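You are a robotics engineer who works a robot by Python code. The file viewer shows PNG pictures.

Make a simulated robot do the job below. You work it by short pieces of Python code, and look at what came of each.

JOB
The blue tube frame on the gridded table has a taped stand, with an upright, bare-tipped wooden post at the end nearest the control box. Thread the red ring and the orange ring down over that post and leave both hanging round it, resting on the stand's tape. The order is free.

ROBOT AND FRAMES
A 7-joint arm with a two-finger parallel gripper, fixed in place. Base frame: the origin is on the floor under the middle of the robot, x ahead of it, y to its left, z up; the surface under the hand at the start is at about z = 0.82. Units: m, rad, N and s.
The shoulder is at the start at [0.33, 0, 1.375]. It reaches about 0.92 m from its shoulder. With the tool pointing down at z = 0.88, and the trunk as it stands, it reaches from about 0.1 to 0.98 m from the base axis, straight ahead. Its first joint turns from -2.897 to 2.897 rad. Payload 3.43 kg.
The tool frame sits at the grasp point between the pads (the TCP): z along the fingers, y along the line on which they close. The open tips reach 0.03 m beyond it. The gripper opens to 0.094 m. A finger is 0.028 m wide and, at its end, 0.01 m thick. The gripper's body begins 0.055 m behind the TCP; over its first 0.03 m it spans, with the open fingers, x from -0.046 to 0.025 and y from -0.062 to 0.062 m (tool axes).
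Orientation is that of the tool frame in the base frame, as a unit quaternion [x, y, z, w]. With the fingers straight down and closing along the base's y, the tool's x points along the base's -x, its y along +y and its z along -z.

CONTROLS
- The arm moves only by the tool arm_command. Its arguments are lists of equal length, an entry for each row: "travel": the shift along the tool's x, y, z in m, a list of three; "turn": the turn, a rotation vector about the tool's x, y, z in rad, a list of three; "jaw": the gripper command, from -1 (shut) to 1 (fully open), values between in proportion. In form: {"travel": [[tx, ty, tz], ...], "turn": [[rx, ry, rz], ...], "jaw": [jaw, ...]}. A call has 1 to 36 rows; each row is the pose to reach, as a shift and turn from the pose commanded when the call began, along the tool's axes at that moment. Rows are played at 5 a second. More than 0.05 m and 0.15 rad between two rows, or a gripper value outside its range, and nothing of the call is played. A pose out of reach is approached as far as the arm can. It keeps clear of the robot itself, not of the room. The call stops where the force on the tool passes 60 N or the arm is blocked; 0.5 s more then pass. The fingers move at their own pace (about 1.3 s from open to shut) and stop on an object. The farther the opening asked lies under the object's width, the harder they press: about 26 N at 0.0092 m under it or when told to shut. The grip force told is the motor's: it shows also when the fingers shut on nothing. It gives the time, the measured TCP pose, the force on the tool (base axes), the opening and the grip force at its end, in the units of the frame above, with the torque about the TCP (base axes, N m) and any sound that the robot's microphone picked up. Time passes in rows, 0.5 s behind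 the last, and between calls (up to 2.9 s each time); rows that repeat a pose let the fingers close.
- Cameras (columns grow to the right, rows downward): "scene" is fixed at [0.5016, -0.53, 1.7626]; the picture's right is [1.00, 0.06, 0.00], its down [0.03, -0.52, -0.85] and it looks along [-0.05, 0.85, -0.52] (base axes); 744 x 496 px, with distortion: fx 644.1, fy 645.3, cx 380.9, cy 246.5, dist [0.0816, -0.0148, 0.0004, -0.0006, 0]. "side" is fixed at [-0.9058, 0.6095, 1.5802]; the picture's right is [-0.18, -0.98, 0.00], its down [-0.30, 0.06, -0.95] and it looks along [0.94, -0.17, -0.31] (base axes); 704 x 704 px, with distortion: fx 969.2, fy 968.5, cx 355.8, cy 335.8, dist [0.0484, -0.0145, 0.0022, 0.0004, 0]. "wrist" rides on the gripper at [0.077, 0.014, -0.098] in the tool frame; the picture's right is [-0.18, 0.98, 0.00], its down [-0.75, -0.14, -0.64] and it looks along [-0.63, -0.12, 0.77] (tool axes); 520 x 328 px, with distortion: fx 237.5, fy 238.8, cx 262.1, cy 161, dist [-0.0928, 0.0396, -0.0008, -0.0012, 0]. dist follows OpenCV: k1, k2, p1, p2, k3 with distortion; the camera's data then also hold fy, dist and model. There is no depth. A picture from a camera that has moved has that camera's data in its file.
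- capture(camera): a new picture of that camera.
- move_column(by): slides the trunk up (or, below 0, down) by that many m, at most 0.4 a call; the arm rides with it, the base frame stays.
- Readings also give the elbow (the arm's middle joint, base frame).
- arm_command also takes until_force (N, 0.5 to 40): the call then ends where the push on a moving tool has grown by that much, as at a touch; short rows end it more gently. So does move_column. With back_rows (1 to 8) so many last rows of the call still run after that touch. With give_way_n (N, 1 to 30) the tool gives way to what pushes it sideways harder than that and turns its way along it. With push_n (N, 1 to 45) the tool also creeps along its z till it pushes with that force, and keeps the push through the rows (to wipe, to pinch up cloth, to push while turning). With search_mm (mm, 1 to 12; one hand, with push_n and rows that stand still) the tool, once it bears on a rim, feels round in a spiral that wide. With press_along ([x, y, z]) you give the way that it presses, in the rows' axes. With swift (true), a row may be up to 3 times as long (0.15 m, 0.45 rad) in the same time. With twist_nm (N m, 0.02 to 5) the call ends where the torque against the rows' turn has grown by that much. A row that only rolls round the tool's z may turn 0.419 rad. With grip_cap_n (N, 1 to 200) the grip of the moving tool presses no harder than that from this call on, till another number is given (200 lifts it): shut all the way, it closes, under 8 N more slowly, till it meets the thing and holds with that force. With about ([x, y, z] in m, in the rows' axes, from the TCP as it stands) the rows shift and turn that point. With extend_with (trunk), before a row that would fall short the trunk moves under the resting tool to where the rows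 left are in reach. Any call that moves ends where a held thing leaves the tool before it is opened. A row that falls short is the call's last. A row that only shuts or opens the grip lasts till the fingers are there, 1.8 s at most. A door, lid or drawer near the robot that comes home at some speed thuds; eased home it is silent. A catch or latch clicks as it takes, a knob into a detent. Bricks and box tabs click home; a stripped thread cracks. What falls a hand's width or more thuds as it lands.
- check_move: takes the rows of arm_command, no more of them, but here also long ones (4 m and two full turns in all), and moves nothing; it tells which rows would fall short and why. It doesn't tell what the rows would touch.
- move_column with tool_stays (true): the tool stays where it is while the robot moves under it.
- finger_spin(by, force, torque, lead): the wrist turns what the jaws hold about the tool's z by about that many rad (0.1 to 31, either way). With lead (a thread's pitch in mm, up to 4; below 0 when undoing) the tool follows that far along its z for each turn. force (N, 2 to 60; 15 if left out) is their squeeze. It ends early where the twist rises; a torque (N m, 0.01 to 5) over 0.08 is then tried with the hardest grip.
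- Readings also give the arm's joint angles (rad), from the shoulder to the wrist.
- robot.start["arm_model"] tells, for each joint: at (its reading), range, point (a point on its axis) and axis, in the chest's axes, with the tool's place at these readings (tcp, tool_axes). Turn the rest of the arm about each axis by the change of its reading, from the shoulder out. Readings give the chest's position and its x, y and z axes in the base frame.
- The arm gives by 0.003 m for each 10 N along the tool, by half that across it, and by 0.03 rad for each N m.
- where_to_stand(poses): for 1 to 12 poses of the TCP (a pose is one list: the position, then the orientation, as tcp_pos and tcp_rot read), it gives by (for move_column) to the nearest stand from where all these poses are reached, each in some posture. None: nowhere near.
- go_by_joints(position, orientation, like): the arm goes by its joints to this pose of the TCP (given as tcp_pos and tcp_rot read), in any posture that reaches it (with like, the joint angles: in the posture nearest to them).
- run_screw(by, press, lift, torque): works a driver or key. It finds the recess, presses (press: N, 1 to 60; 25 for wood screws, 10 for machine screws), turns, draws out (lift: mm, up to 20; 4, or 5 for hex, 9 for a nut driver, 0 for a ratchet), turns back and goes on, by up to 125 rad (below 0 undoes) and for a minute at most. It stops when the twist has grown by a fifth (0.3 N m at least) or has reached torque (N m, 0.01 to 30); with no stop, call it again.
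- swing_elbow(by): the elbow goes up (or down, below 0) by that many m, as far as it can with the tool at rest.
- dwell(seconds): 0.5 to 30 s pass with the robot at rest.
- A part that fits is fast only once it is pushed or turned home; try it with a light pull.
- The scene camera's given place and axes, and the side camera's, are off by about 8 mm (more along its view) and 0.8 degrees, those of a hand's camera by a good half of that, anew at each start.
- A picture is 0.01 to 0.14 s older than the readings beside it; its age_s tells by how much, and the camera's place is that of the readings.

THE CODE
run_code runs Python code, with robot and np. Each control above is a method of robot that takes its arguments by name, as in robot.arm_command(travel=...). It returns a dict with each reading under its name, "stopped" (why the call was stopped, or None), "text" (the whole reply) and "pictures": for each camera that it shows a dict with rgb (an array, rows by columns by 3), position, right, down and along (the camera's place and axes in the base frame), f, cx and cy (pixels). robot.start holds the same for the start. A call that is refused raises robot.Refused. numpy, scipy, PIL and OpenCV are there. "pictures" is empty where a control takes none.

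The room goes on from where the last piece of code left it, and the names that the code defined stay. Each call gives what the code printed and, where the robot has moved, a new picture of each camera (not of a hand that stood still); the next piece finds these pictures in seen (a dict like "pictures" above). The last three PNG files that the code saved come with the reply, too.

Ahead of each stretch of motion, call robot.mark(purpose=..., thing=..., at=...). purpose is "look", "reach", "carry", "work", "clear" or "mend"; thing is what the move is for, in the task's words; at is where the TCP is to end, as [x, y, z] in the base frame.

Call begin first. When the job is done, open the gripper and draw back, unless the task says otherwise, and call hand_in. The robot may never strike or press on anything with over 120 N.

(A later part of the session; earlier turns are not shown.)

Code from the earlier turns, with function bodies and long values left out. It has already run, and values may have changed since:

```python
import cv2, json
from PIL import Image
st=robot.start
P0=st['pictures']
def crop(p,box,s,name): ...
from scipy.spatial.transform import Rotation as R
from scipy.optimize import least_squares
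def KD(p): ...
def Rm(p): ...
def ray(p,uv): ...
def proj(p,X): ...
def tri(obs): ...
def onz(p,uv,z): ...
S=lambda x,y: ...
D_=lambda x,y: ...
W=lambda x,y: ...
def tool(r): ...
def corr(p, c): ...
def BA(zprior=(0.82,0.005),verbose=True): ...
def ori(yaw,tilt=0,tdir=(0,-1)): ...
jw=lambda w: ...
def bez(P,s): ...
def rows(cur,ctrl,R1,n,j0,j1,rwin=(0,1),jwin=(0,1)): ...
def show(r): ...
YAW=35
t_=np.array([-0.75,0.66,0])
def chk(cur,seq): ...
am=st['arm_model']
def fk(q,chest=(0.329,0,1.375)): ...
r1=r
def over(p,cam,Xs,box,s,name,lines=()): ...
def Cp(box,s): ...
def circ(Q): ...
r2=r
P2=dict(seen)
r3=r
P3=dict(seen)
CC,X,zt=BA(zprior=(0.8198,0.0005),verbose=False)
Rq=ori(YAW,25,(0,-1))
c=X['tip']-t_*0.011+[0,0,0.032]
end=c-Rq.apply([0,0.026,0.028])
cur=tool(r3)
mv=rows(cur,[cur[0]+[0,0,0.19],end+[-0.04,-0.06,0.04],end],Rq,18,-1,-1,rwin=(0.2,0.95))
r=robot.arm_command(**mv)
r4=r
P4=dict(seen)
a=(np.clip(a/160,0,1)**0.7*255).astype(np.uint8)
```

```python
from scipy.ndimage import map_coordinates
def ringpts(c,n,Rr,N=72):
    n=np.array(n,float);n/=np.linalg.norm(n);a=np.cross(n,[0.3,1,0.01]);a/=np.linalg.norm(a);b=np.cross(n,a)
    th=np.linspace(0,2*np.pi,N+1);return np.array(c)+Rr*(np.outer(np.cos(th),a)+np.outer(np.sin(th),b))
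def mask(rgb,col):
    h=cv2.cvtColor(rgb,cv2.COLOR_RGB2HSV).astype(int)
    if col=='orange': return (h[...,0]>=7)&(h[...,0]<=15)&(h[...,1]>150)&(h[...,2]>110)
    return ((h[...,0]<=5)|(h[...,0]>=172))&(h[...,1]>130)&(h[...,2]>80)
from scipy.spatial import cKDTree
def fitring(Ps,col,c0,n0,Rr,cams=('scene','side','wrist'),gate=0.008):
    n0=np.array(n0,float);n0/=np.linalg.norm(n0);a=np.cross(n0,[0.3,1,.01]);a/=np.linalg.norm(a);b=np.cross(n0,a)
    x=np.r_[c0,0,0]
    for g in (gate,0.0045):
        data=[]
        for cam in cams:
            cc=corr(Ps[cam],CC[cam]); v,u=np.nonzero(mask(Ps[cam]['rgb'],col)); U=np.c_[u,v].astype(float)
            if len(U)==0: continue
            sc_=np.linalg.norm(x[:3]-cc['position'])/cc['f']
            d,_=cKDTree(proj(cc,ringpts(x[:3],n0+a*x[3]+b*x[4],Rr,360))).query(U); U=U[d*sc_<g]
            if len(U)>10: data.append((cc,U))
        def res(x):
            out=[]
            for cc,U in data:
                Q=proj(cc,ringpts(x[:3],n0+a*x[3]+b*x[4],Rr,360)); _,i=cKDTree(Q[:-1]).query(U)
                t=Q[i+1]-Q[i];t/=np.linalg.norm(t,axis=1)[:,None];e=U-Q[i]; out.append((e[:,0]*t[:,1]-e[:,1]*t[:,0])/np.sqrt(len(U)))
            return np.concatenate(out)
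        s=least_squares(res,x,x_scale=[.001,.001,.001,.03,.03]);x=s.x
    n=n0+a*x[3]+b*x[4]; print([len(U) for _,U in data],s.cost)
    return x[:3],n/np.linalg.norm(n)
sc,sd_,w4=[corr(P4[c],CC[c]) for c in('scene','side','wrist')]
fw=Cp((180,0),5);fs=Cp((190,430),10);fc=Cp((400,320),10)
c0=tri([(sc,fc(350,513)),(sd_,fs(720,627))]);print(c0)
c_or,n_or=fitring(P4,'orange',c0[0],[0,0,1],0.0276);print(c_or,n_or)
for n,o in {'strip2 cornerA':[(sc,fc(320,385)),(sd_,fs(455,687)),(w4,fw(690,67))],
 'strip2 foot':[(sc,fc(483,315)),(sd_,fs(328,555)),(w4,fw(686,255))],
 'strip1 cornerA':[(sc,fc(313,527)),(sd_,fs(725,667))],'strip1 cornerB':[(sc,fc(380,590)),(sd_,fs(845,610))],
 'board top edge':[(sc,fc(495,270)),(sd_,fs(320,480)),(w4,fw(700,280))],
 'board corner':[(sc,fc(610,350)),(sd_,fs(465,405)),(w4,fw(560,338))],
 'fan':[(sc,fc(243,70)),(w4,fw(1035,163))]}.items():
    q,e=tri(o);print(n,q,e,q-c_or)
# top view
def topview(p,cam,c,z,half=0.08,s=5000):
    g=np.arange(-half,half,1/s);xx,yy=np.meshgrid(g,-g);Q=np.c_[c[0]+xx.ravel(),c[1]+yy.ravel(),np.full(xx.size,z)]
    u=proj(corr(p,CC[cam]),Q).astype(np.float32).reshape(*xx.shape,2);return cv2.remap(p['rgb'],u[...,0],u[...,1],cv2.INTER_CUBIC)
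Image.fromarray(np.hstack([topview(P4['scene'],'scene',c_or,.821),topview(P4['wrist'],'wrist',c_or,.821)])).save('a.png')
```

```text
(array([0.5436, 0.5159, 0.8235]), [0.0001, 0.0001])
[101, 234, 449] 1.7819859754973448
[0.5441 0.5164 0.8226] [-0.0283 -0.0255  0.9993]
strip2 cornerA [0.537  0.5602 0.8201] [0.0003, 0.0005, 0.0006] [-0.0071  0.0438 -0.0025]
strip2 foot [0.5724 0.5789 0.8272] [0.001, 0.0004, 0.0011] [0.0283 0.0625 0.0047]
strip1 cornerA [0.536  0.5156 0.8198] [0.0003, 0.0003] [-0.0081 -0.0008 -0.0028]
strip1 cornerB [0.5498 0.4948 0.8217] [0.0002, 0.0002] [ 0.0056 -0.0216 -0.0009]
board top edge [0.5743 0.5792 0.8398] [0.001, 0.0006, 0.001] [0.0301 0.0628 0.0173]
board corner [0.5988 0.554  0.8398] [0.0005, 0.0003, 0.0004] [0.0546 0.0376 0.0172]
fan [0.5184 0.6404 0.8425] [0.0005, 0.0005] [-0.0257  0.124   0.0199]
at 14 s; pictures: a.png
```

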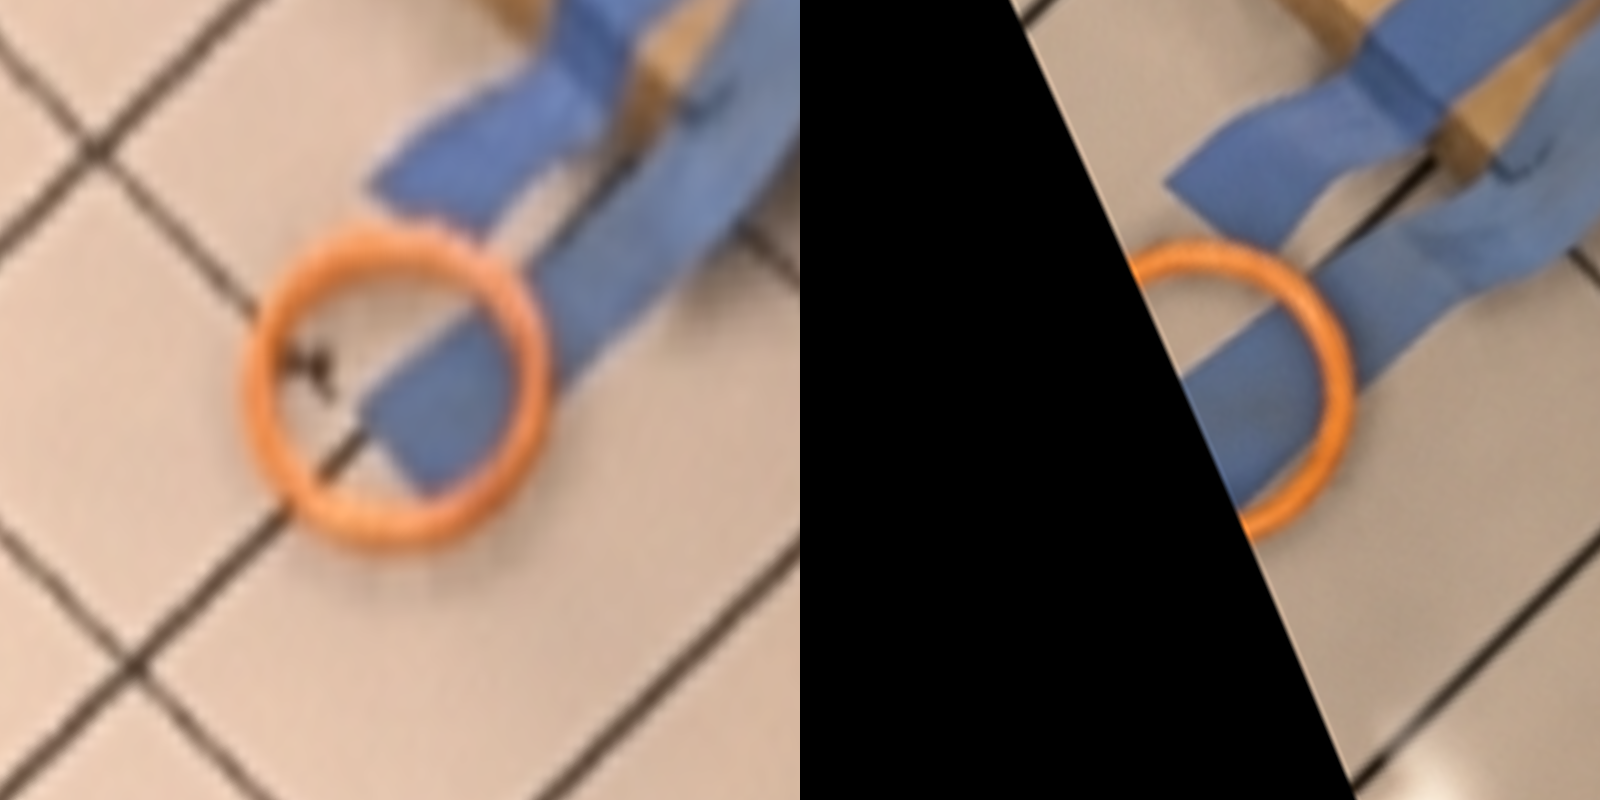

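```python
def armlines(r):
    P=fk(r['joint angles'],r['chest position']);return [P[[1,3,5,7]]]
def fkA(q):
    A=[np.array(a)/np.linalg.norm(a) for a in am['axis']]
    for i in range(7):
        r=R.from_rotvec(A[i]*(q[i]-am['at'][i]))
        for k in range(i+1,7): A[k]=r.apply(A[k])
    return np.array(A)
def wristbox(r,w=(-0.04,0.08),l=(-0.13,0.03),h=0.03):
    P=fk(r['joint angles'],r['chest position']);A=fkA(r['joint angles']);u=A[4];v=-A[5];n=np.cross(u,v)
    return [np.array([P[5]+u*a+v*b+n*s for a,b in[(l[0],w[0]),(l[1],w[0]),(l[1],w[1]),(l[0],w[1]),(l[0],w[0])]]) for s in(h,-h)]
print(fkA(r3['joint angles'])[4:6])
over(P3['side'],'side',[],(120,260,470,460),4,'a.png',armlines(r3)+wristbox(r3))
over(P3['scene'],'scene',[],(290,170,500,370),5,'b.png',armlines(r3)+wristbox(r3))
sd_=corr(P0['side'],CC['side']);w0=corr(P0['wrist'],CC['wrist']);sc=corr(P0['scene'],CC['scene'])
Ls=[];Xs=[]
for u in [D_(320,120),D_(310,235),D_(200,140),D_(200,305),D_(110,370)]:
    o,d=ray(sd_,u);L=np.array([o+d*(x-o[0])/d[0] for x in np.arange(0.25,0.61,0.05)]);Ls.append(L);Xs+=list(L);print(L[[3,4]])
over(P0['wrist'],'wrist',Xs,(340,0,520,160),7,'c.png',Ls)
```

```text
[[ 0.8297  0.3979 -0.3916]
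 [ 0.4322 -0.9018 -0.0007]]
[[0.4    0.6013 1.1796]
 [0.45   0.6008 1.1644]]
[[0.4    0.6074 1.1318]
 [0.45   0.6073 1.1147]]
[[0.4    0.6481 1.1737]
 [0.45   0.6495 1.1583]]
[[0.4    0.652  1.1048]
 [0.45   0.6536 1.0867]]
[[0.4    0.6887 1.0794]
 [0.45   0.6917 1.0603]]
at 14 s; pictures: a.png, b.png, c.png
```

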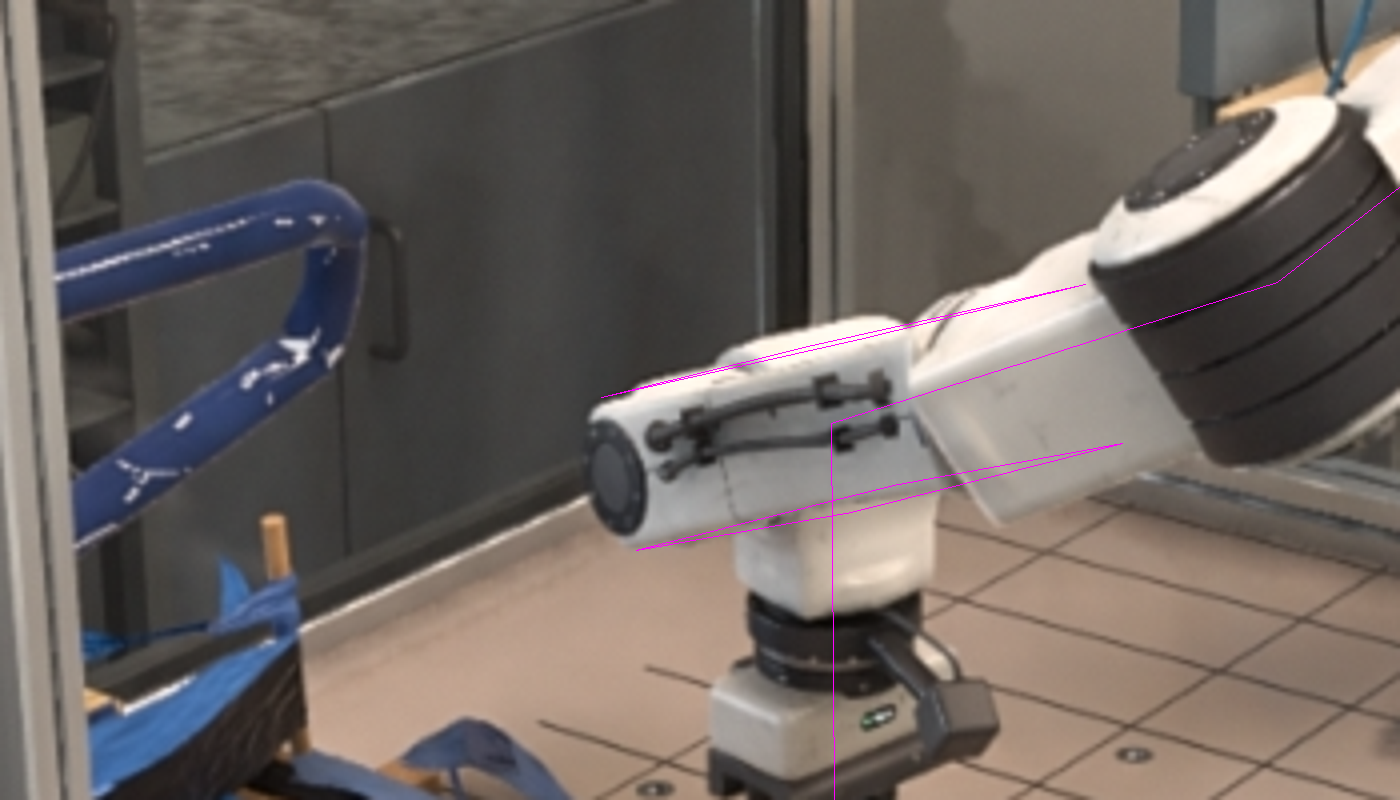

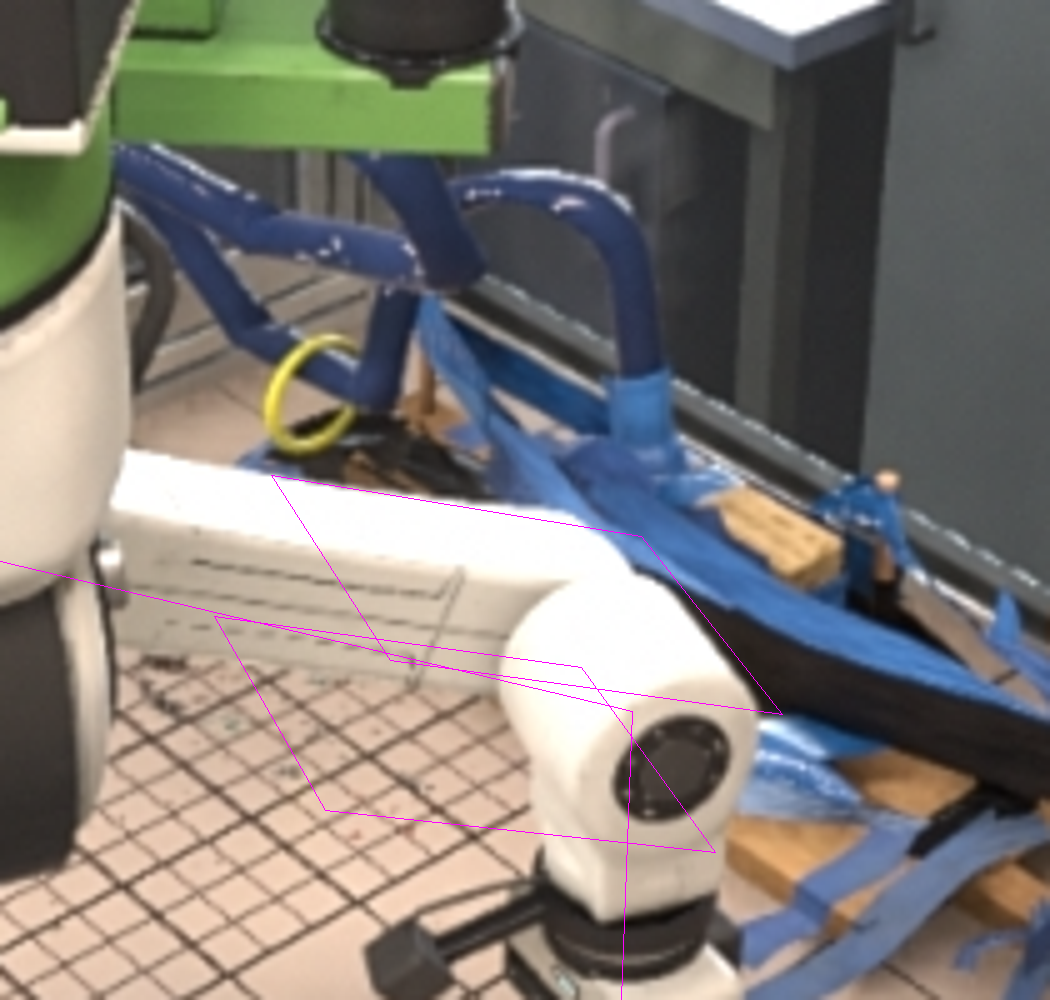

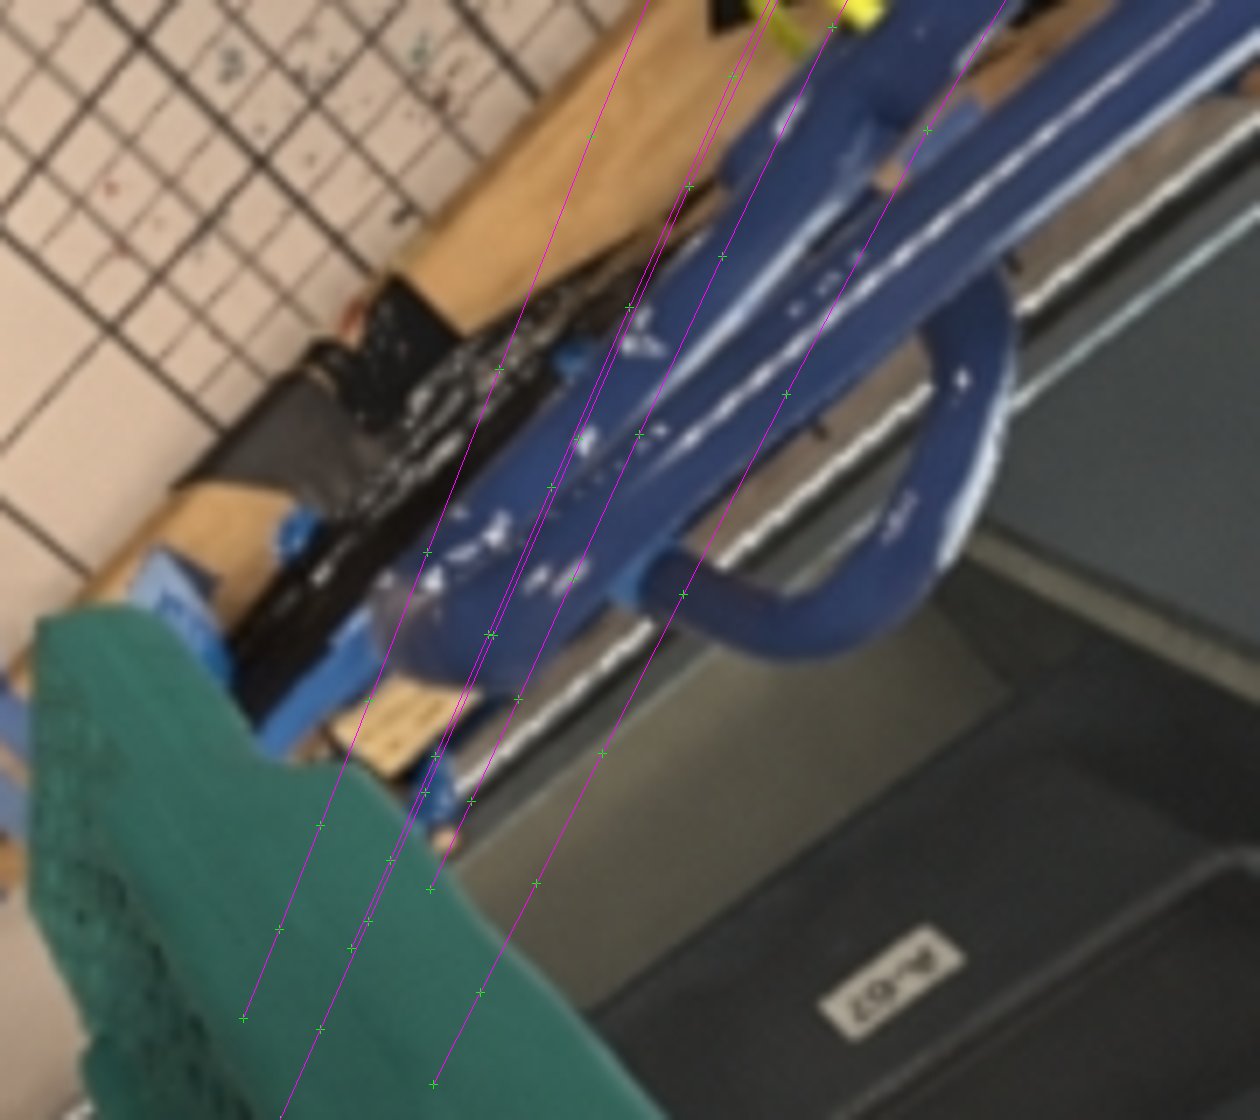

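```python
fb=Cp((290,170),5)
low,e=tri([(sd_,D_(312,232)),(sc,fb(450,262))]);print(low,e)
frame=np.vstack([np.linspace(a,b,15) for a,b in[([.395,.601,1.18],low),(low,[.36,.686,1.094]),([.395,.601,1.18],[.30,.69,1.19])]])
SH=np.array([0.329,0,1.375]);L1,L2=0.373,0.3306
def swb(Wp):
    u=Wp-SH;d=np.linalg.norm(u);u=u/d;l=np.cross([0,0,1],u);l/=np.linalg.norm(l);return u,d,l,np.cross(u,l)
for rr in (st,r1,r2,r3,r4):
    P=fk(rr['joint angles'],rr['chest position']);u,d,l,up=swb(P[5]);e=P[3]-SH;print('swivel',np.degrees(np.arctan2(e@up,e@l)))
def clear(p,Rr,sw):
    tz=Rr.apply([0,0,1]);Wp=p-tz*.205;u,d,l,up=swb(Wp);a=(L1**2-L2**2+d*d)/(2*d);h=np.sqrt(max(L1**2-a*a,0))
    E=SH+u*a+h*(l*np.cos(np.radians(sw))+up*np.sin(np.radians(sw)));fa=(Wp-E)/np.linalg.norm(Wp-E);v=np.cross(fa,tz);v/=np.linalg.norm(v);n=np.cross(fa,v)
    Q=(frame-Wp)@np.array([fa,v,n]).T;lo=np.array([-.24,-.05,-.035]);hi=np.array([.035,.085,.035])
    return np.linalg.norm(Q-np.clip(Q,lo,hi),axis=1).min()-.016
def pathclear(cur,mv):
    for sw in(-20,0,20,40): print(sw,np.round([clear(cur[0]+cur[1].apply(t),cur[1]*R.from_rotvec(u),sw) for t,u in zip(mv['travel'],mv['turn'])],3))
Rp2=ori(38); g=np.r_[c_or[:2],0.8497]
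cur=tool(r4)
mv=rows(cur,[g+[0,0,0.10],g+[0,0,0.022]],Rp2,11,-1,jw(0.076),rwin=(0,.8),jwin=(0,.4))
pathclear(cur,mv)
print([round(clear(g+[0,0,z],Rp2,sw),3) for z in(0,.05,.1) for sw in (0,20)])
```

```text
[0.4195 0.6071 1.1275] [0.0012, 0.0012]
swivel -9.755967797226086
swivel -0.2583319908862243
swivel -0.19018935717372057
swivel -0.21337196068434786
swivel 1.2159975823953
max step 0.022 0.0345
-20 [0.111 0.105 0.097 0.086 0.073 0.062 0.055 0.05  0.049 0.049 0.049]
0 [0.108 0.101 0.091 0.08  0.069 0.058 0.051 0.047 0.046 0.046 0.046]
20 [0.123 0.113 0.098 0.083 0.069 0.058 0.05  0.046 0.045 0.045 0.046]
40 [0.142 0.13  0.113 0.094 0.077 0.062 0.052 0.048 0.047 0.047 0.048]
[np.float64(0.049), np.float64(0.047), np.float64(0.045), np.float64(0.044), np.float64(0.043), np.float64(0.044)]
at 14 s; pictures: none, as the robot has not moved
```

```python
mv=rows(cur,[g+[0,0,0.10],g+[0,0,0.012]],Rp2,12,-1,jw(0.076),rwin=(0,.8),jwin=(0,.35))
robot.mark(purpose="mend",thing="orange ring",at=g.tolist())
r=robot.arm_command(**mv); show(r); r5=r
def touchdown(r,g,w):
    p0,R0=tool(r)
    assert r['stopped'] is None and np.linalg.norm((p0-g)[:2])<0.005 and r['gripper_width']>w-0.003
    T=[]
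    for i,dz in enumerate([.008,.005,.003,.0015,.0005,-.0003,-.001,-.0017,-.0024,-.003]):
        q=p0+(g-p0)*min(1,(i+1)/2);q[2]=g[2]+dz;T.append(R0.inv().apply(q-p0).tolist())
    return robot.arm_command(travel=T,turn=[[0,0,0]]*len(T),jaw=[jw(w)]*len(T),until_force=3)
r=touchdown(r5,g,0.076); show(r); r6=r
```

```text
max step 0.0213 0.0316
{'stopped': None, 'clock': 16.9, 'tcp_pos': [0.5447, 0.5168, 0.8618], 'tcp_rot': [-0.324, 0.946, 0.0, 0.0], 'force': [0.1, -0.4, -0.7], 'gripper_width': 0.076, 'grip_force': 0.0, 'joint angles': [-1.752, 1.105, 1.714, 0.901, -1.274, -1.182, 0.101], 'elbow': [0.3053, 0.3311, 1.2003], 'chest position': [0.3309, -0.0005, 1.3719]}
{'stopped': "stopped in row 8: the force on the tool changed by as much as was asked; the commanded pose now lies on the row's line, as far along as the tool got", 'clock': 19.1, 'tcp_pos': [0.5437, 0.5166, 0.8493], 'tcp_rot': [-0.324, 0.946, 0.0, 0.0], 'force': [-1.4, 0.6, 2.2], 'gripper_width': 0.076, 'grip_force': 0.1, 'joint angles': [-1.742, 1.086, 1.709, 0.867, -1.265, -1.164, 0.117], 'elbow': [0.311, 0.3249, 1.1977], 'chest position': [0.3309, -0.0006, 1.3719]}
at 19 s; pictures: scene, wrist, side
```

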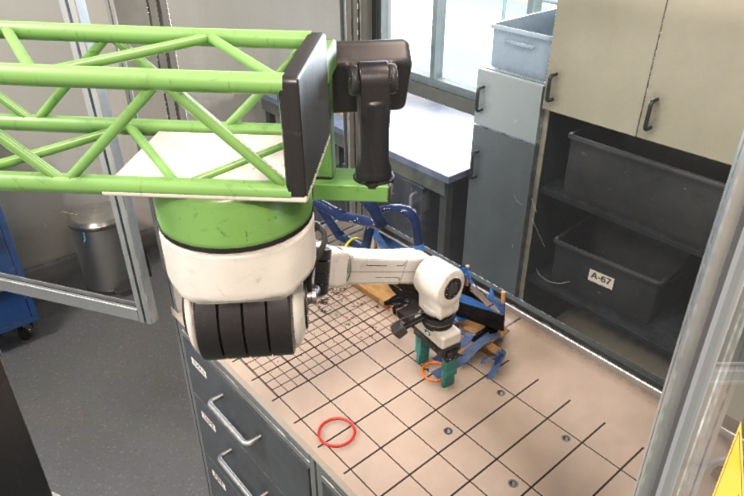

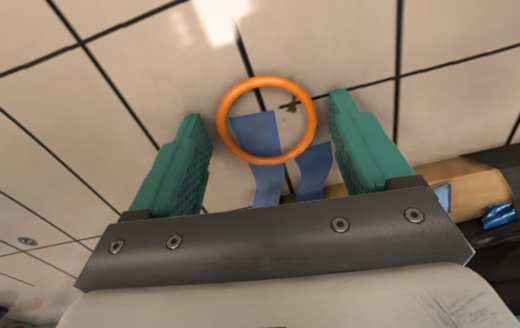

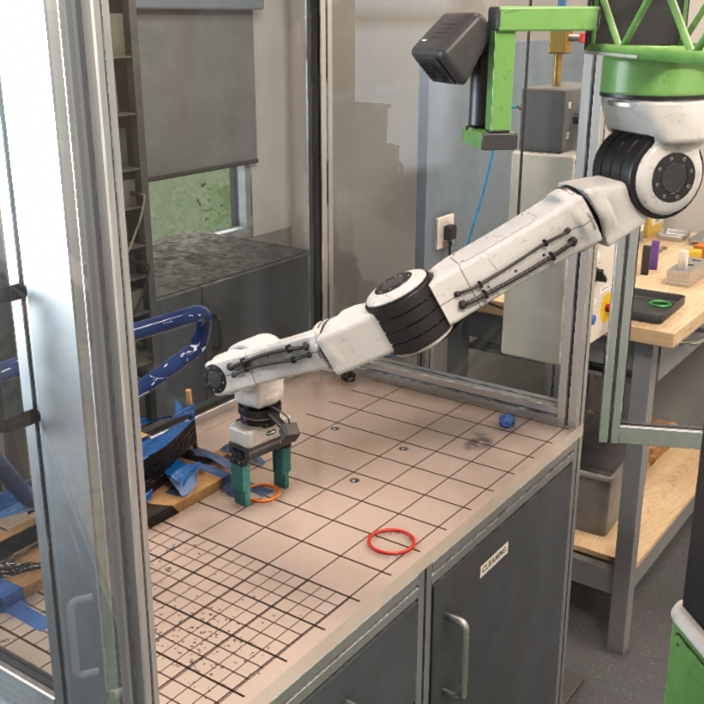

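```python
P6=dict(seen)
r=robot.arm_command(travel=[[0,0,0]]*2,turn=[[0,0,0]]*2,jaw=[-1]*2,grip_cap_n=7); show(r); r7=r
```

```text
{'stopped': None, 'clock': 20.8, 'tcp_pos': [0.544, 0.5169, 0.8493], 'tcp_rot': [-0.324, 0.946, 0.0, 0.0], 'force': [-0.4, -0.4, 0.9], 'gripper_width': 0.0605, 'grip_force': 7.0, 'joint angles': [-1.74, 1.086, 1.707, 0.864, -1.265, -1.166, 0.119], 'elbow': [0.3115, 0.3284, 1.1944], 'chest position': [0.3309, -0.0006, 1.372]}
at 21 s; pictures: scene, wrist, side
```

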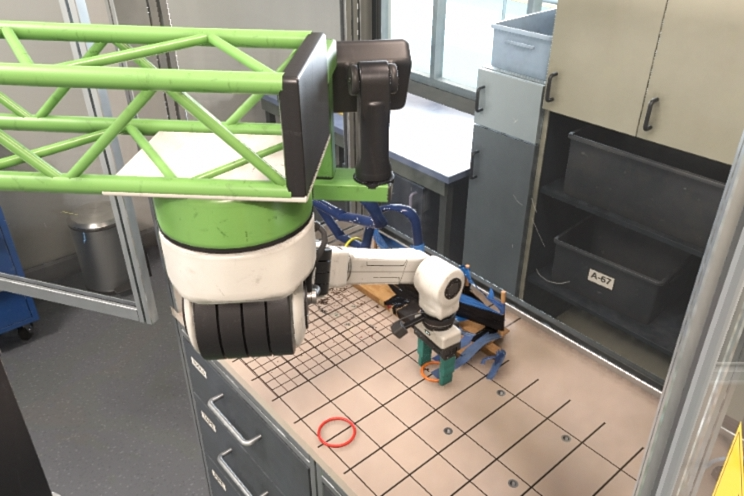

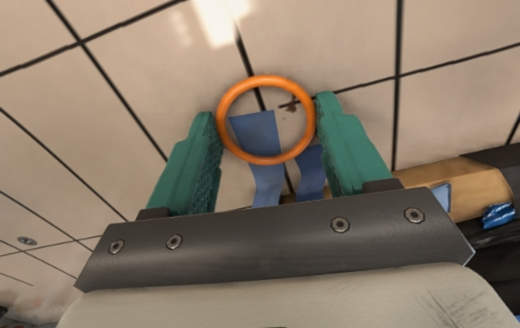

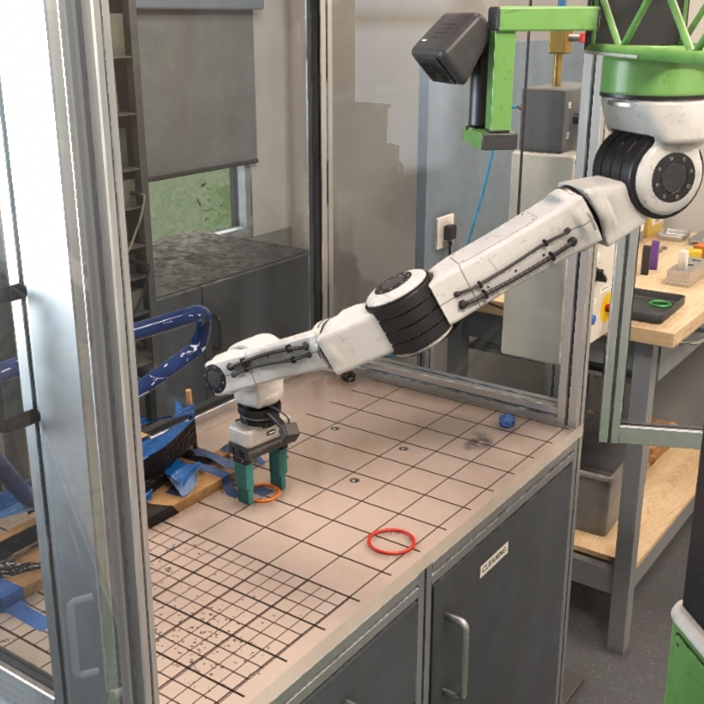

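```python
P7=dict(seen)
Rq=ori(-25,25,(0,-1))
c=X['tip']-t_*0.011+[0,0,0.030]
end=c-Rq.apply([0,0,0.027])
cur=tool(r7)
mv=rows(cur,[cur[0]+[0,0,0.02],cur[0]+[0.004,-0.002,0.04]],cur[1],4,-1,-1)
robot.mark(purpose="carry",thing="orange ring",at=(end-[0,0,0.055]).tolist())
r=robot.arm_command(**mv); show(r); r8=r
Pa=robot.capture(camera='wrist')['pictures']
```

```text
max step 0.0139 0.0
{'stopped': None, 'clock': 22.1, 'tcp_pos': [0.5486, 0.5142, 0.8897], 'tcp_rot': [-0.324, 0.946, 0.0, 0.0], 'force': [-0.4, 0.5, 0.7], 'gripper_width': 0.0605, 'grip_force': 6.5, 'joint angles': [-1.782, 1.138, 1.696, 0.99, -1.262, -1.239, 0.052], 'elbow': [0.296, 0.3344, 1.2145], 'chest position': [0.331, -0.0006, 1.3719]}
at 22 s; pictures: scene, wrist, side
```

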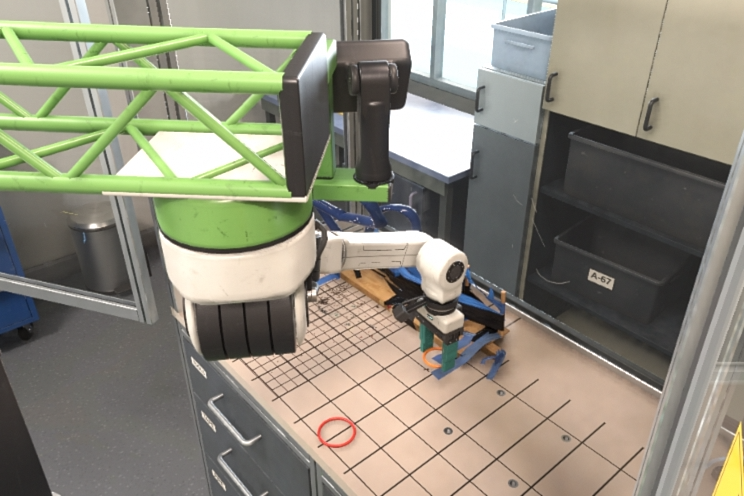

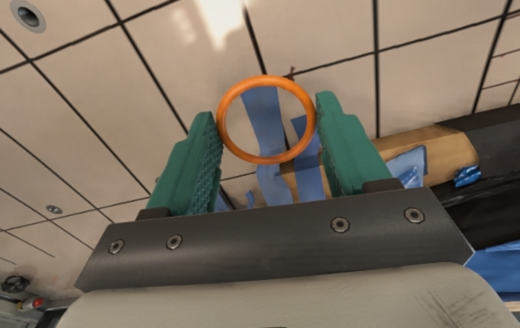

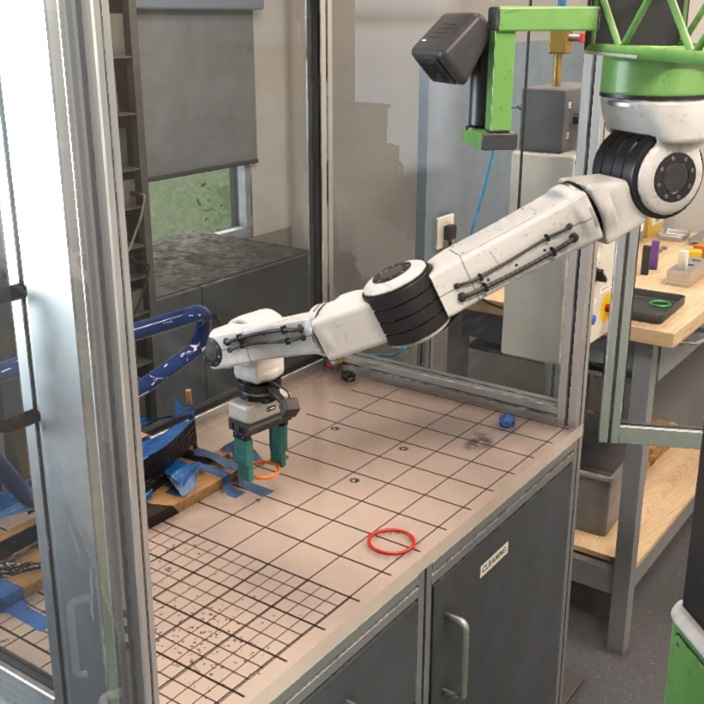

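```python
P8=dict(seen)
def ell(p,col):
    m=mask(p['rgb'],col); m[:,:195]=0;m[:,340:]=0;m[175:]=0
    n,l,s,_=cv2.connectedComponentsWithStats(m.astype(np.uint8));m=l==1+np.argmax(s[1:,4])
    v,u=np.nonzero(m);e=cv2.fitEllipse(np.c_[u,v].astype(np.float32));return np.round(np.r_[e[0],e[1],e[2]],2)
for P in(P7,Pa,P8): print(ell(P['wrist'],'orange'))
a=np.hstack([P['wrist']['rgb'][60:190,195:340] for P in(P7,Pa,P8)])
Image.fromarray(a).resize((a.shape[1]*4,a.shape[0]*4),Image.BICUBIC).save('a.png')
```

```text
[265.65 119.94  82.11  91.2   87.18]
[265.73 119.71  82.16  91.01  88.26]
[265.75 119.68  82.09  90.9   88.56]
at 22 s; pictures: a.png
```

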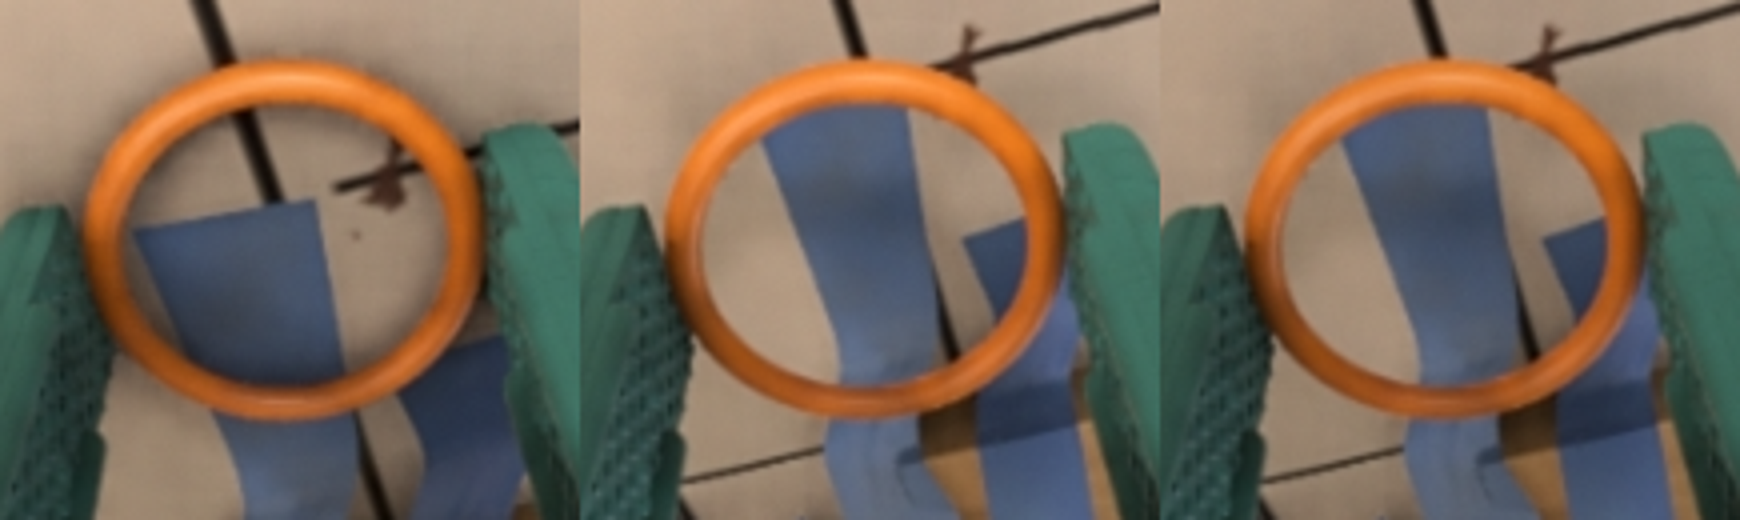

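```python
cur=tool(r8)
cr,nr=fitring(P8,'orange',cur[0]+cur[1].apply([0,0,.027]),[0,0,1],.0276); off=cur[1].inv().apply(cr-cur[0]);print(off,nr)
end=c-Rq.apply(off)
mv=rows(cur,[cur[0]+[0.03,-0.005,0.11],end+[-0.04,-0.07,0.04],end],Rq,17,-1,-1,rwin=(0,0.92))
pathclear(cur,mv)
print(np.array([cur[0]+cur[1].apply(t)+(cur[1]*R.from_rotvec(u)).apply(off) for t,u in zip(mv['travel'],mv['turn'])]))
tx=robot.check_move(**mv)['text'];print(tx)
tx2=chk(cur,[(end,Rq),(end-[0,0,.06],Rq)]);print(tx2)
assert 'every row' in tx and 'every row' in tx2
assert min(clear(cur[0]+cur[1].apply(t),cur[1]*R.from_rotvec(u),0) for t,u in zip(mv['travel'],mv['turn']))>0.04
r=robot.arm_command(**mv); show(r); r9=r
```

```text
[62, 152, 2225] 4.0654466713626825
[0.0011 0.002  0.0261] [-0.0451 -0.0199  0.9988]
max step 0.0223 0.112
-20 [0.054 0.057 0.063 0.068 0.074 0.083 0.091 0.098 0.104 0.11  0.116 0.12
 0.124 0.128 0.13  0.133 0.133]
0 [0.05  0.054 0.058 0.062 0.07  0.078 0.085 0.094 0.104 0.114 0.122 0.127
 0.131 0.133 0.135 0.137 0.138]
20 [0.049 0.052 0.056 0.062 0.071 0.079 0.092 0.107 0.122 0.134 0.144 0.149
 0.152 0.153 0.153 0.153 0.153]
40 [0.052 0.055 0.058 0.066 0.078 0.091 0.108 0.127 0.144 0.159 0.17  0.175
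 0.177 0.176 0.174 0.173 0.172]
[[0.5471 0.5151 0.8661]
 [0.549  0.5153 0.873 ]
 [0.5522 0.5158 0.8837]
 [0.5571 0.5167 0.8975]
 [0.5639 0.5185 0.9136]
 [0.5728 0.5214 0.9311]
 [0.5841 0.5258 0.9489]
 [0.5977 0.5321 0.966 ]
 [0.6132 0.5408 0.9808]
 [0.63   0.5518 0.9921]
 [0.6465 0.5648 0.9987]
 [0.6613 0.5788 1.0007]
 [0.6734 0.5922 0.9991]
 [0.6824 0.6039 0.9956]
 [0.6885 0.6128 0.9918]
 [0.6919 0.6184 0.9889]
 [0.693  0.6204 0.9878]]
every row is in reach
every row is in reach
{'stopped': None, 'clock': 25.8, 'tcp_pos': [0.6923, 0.6072, 1.0099], 'tcp_rot': [0.207, 0.954, 0.211, -0.049], 'force': [0.6, 0.0, -0.1], 'gripper_width': 0.0605, 'grip_force': 6.3, 'joint angles': [-1.403, 1.379, 1.7, 0.752, -1.138, -1.112, 0.929], 'elbow': [0.4268, 0.3529, 1.3002], 'chest position': [0.3298, 0.0003, 1.3724]}
at 26 s; pictures: scene, wrist, side
```

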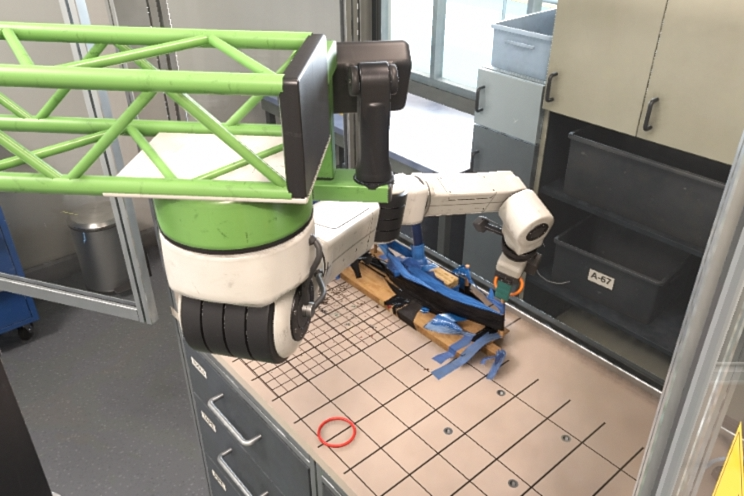

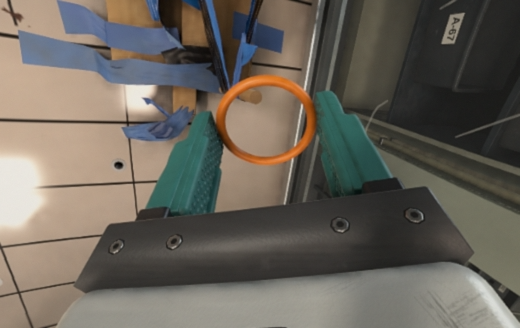

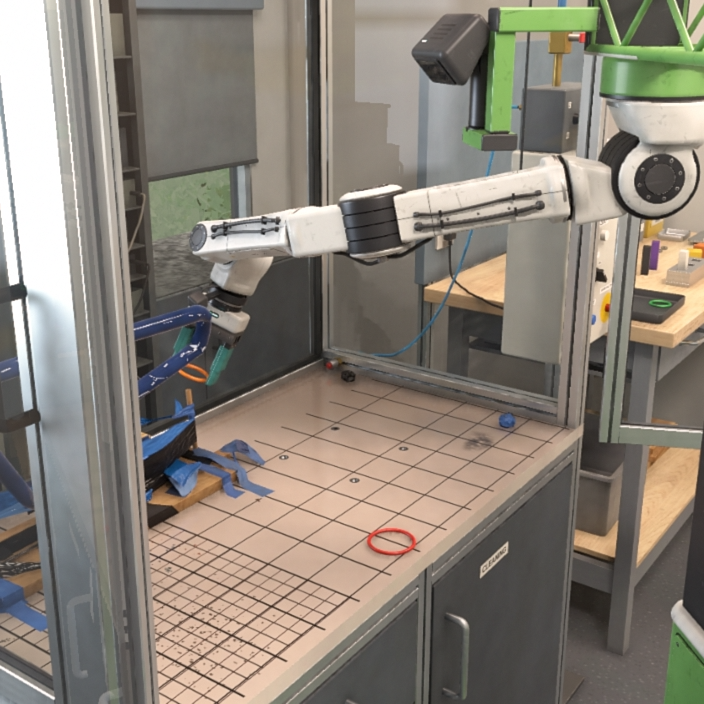

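```python
P9=dict(seen); cur=tool(r9)
print(ell(P9['wrist'],'orange'))
cr,nr=fitring(P9,'orange',cur[0]+cur[1].apply(off),cur[1].apply([0,0,-1]),.0276,gate=.006);print(cr,nr,cur[1].inv().apply(cr-cur[0]))
# tape's top edge from earlier wrist view, in the vertical plane post -> flap
w4=corr(P4['wrist'],CC['wrist']);td=X['flap']-X['tapetop'];td[2]=0;td/=np.linalg.norm(td);nn=np.cross([0,0,1],td)
edge=[]
for u in [(745,900),(775,888),(812,872),(850,903),(897,922),(868,828),(900,820)]:
    o,d=ray(w4,fw(*u));q=o+d*((X['tapetop']-o)@nn)/(d@nn);edge.append(q);print(round((q-X['tapetop'])@td,4),round(q[2],4))
edge=np.array(edge);print(td)
K=[X[k] for k in('tip','flap','tapetop')]
over(P9['wrist'],'wrist',K,(180,0,350,180),6,'a.png',[ringpts(cr,nr,.0276),edge])
over(P9['side'],'side',K,(150,335,240,445),9,'b.png',[ringpts(cr,nr,.0276),edge])
```

```text
[265.72 120.01  82.08  91.08  91.77]
[91, 172, 2259] 4.8756855691688425
[0.6912 0.619  0.9869] [-0.0209 -0.4014  0.9157] [0.0013 0.0005 0.0259]
0.0057 0.9308
0.0137 0.9308
0.0237 0.9306
0.0282 0.9432
0.0356 0.953
0.0413 0.9247
0.0491 0.9261
[-0.7391  0.6736  0.    ]
at 26 s; pictures: a.png, b.png
```

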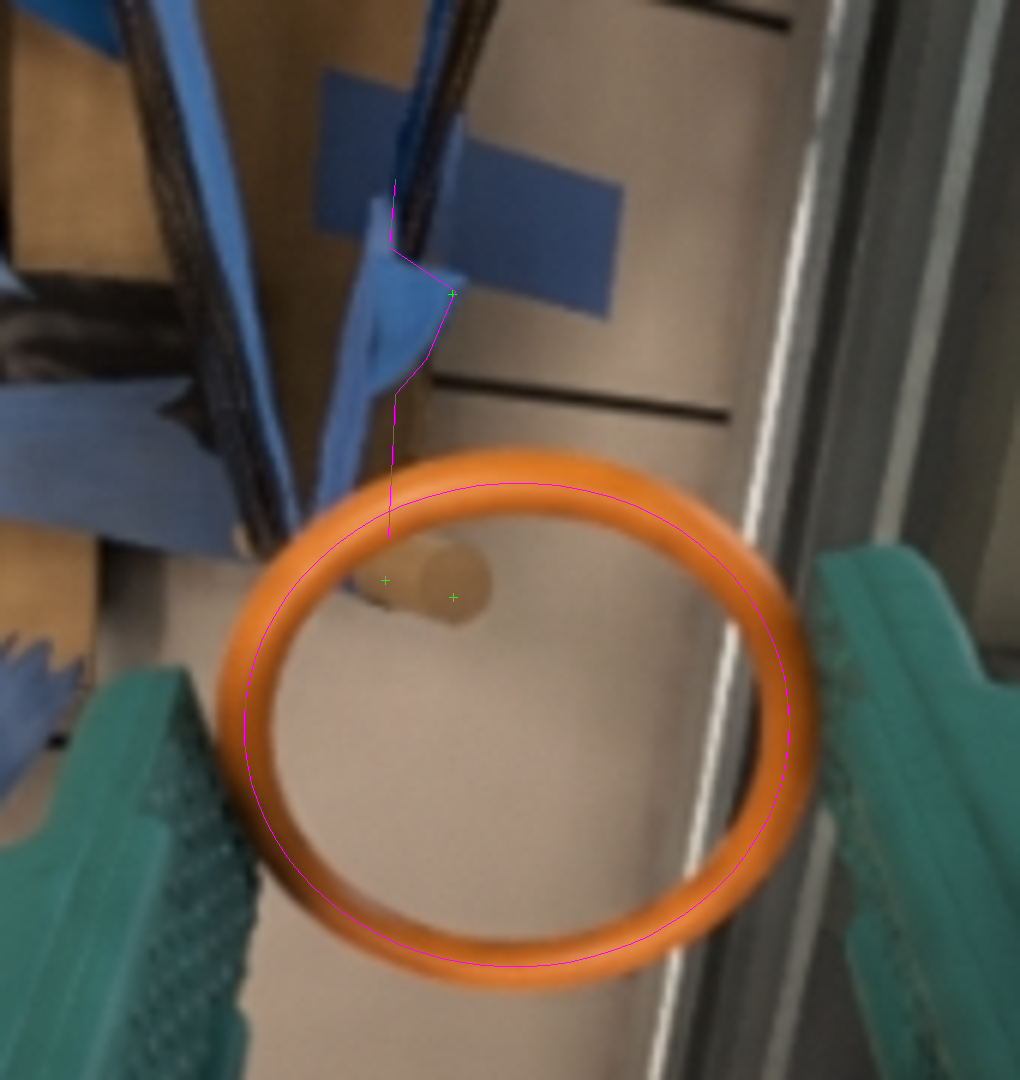

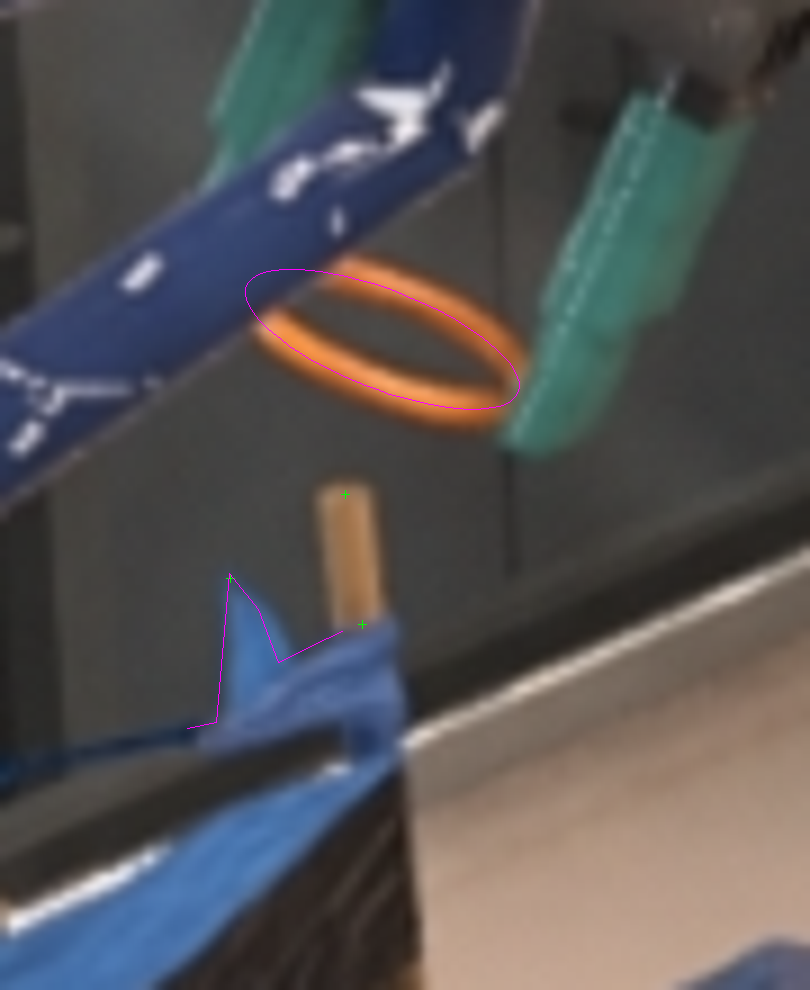

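```python
w9=corr(P9['wrist'],CC['wrist']);f9=Cp((180,0),6)
post=onz(w9,f9(456,583),0.958);print(post)
post[:2]=(post[:2]*2+X['tip'][:2])/3
cr=cur[0]+cur[1].apply([0.0012,0.0008,0.0262])
goal=post-td*0.0145;goal[2]=0.9275
d=goal-cr;print(d)
mv=rows(cur,[cur[0]+[d[0]*.2,d[1]*.2,d[2]*.55],cur[0]+d],cur[1],14,-1,-1)
robot.mark(purpose="carry",thing="orange ring",at=(cur[0]+d).tolist())
r=robot.arm_command(**mv,until_force=3); show(r); r10=r
```

```text
[0.6837 0.6289 0.958 ]
[ 0.0034 -0.0007 -0.0592]
max step 0.0063 0.0
{'stopped': None, 'clock': 29.1, 'tcp_pos': [0.6955, 0.6082, 0.9509], 'tcp_rot': [0.207, 0.954, 0.211, -0.049], 'force': [0.2, -1.1, 0.3], 'gripper_width': 0.0606, 'grip_force': 6.0, 'joint angles': [-1.325, 1.278, 1.672, 0.574, -1.101, -1.011, 0.988], 'elbow': [0.452, 0.3362, 1.262], 'chest position': [0.3297, 0.0002, 1.3724]}
at 29 s; pictures: scene, wrist, side
```

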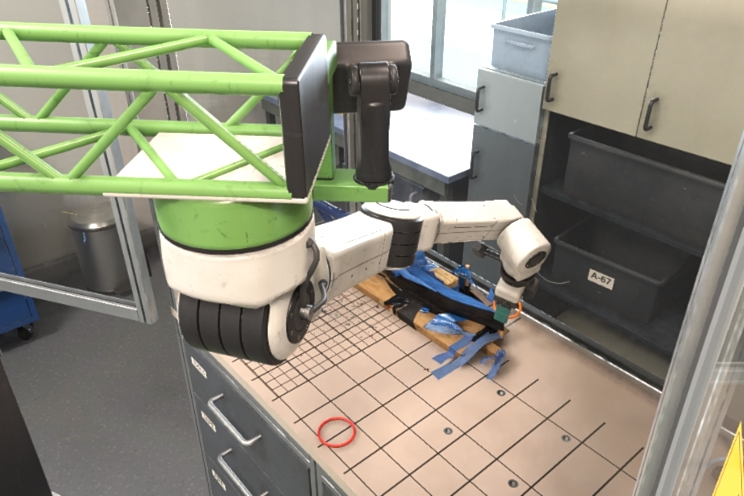

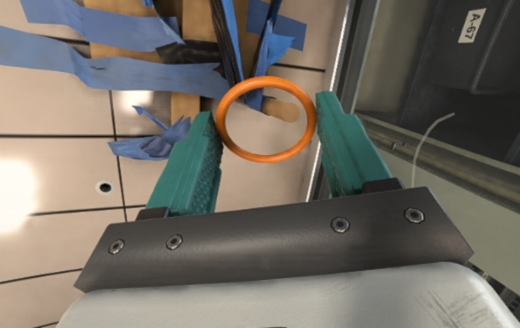

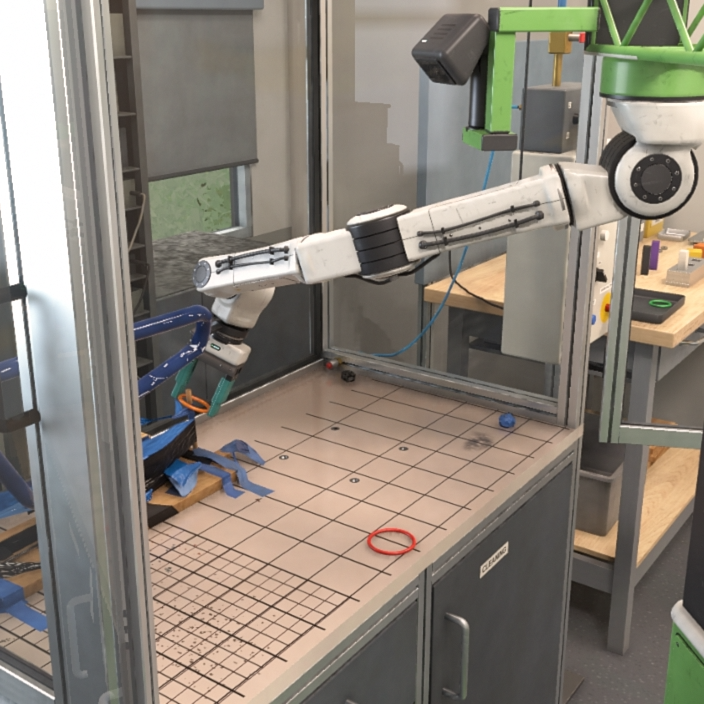

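```python
P10=dict(seen)
over(P10['wrist'],'wrist',[],(180,30,350,200),6,'a.png')
over(P10['side'],'side',[],(150,365,240,465),9,'b.png')
```

```text
at 29 s; pictures: a.png, b.png
```

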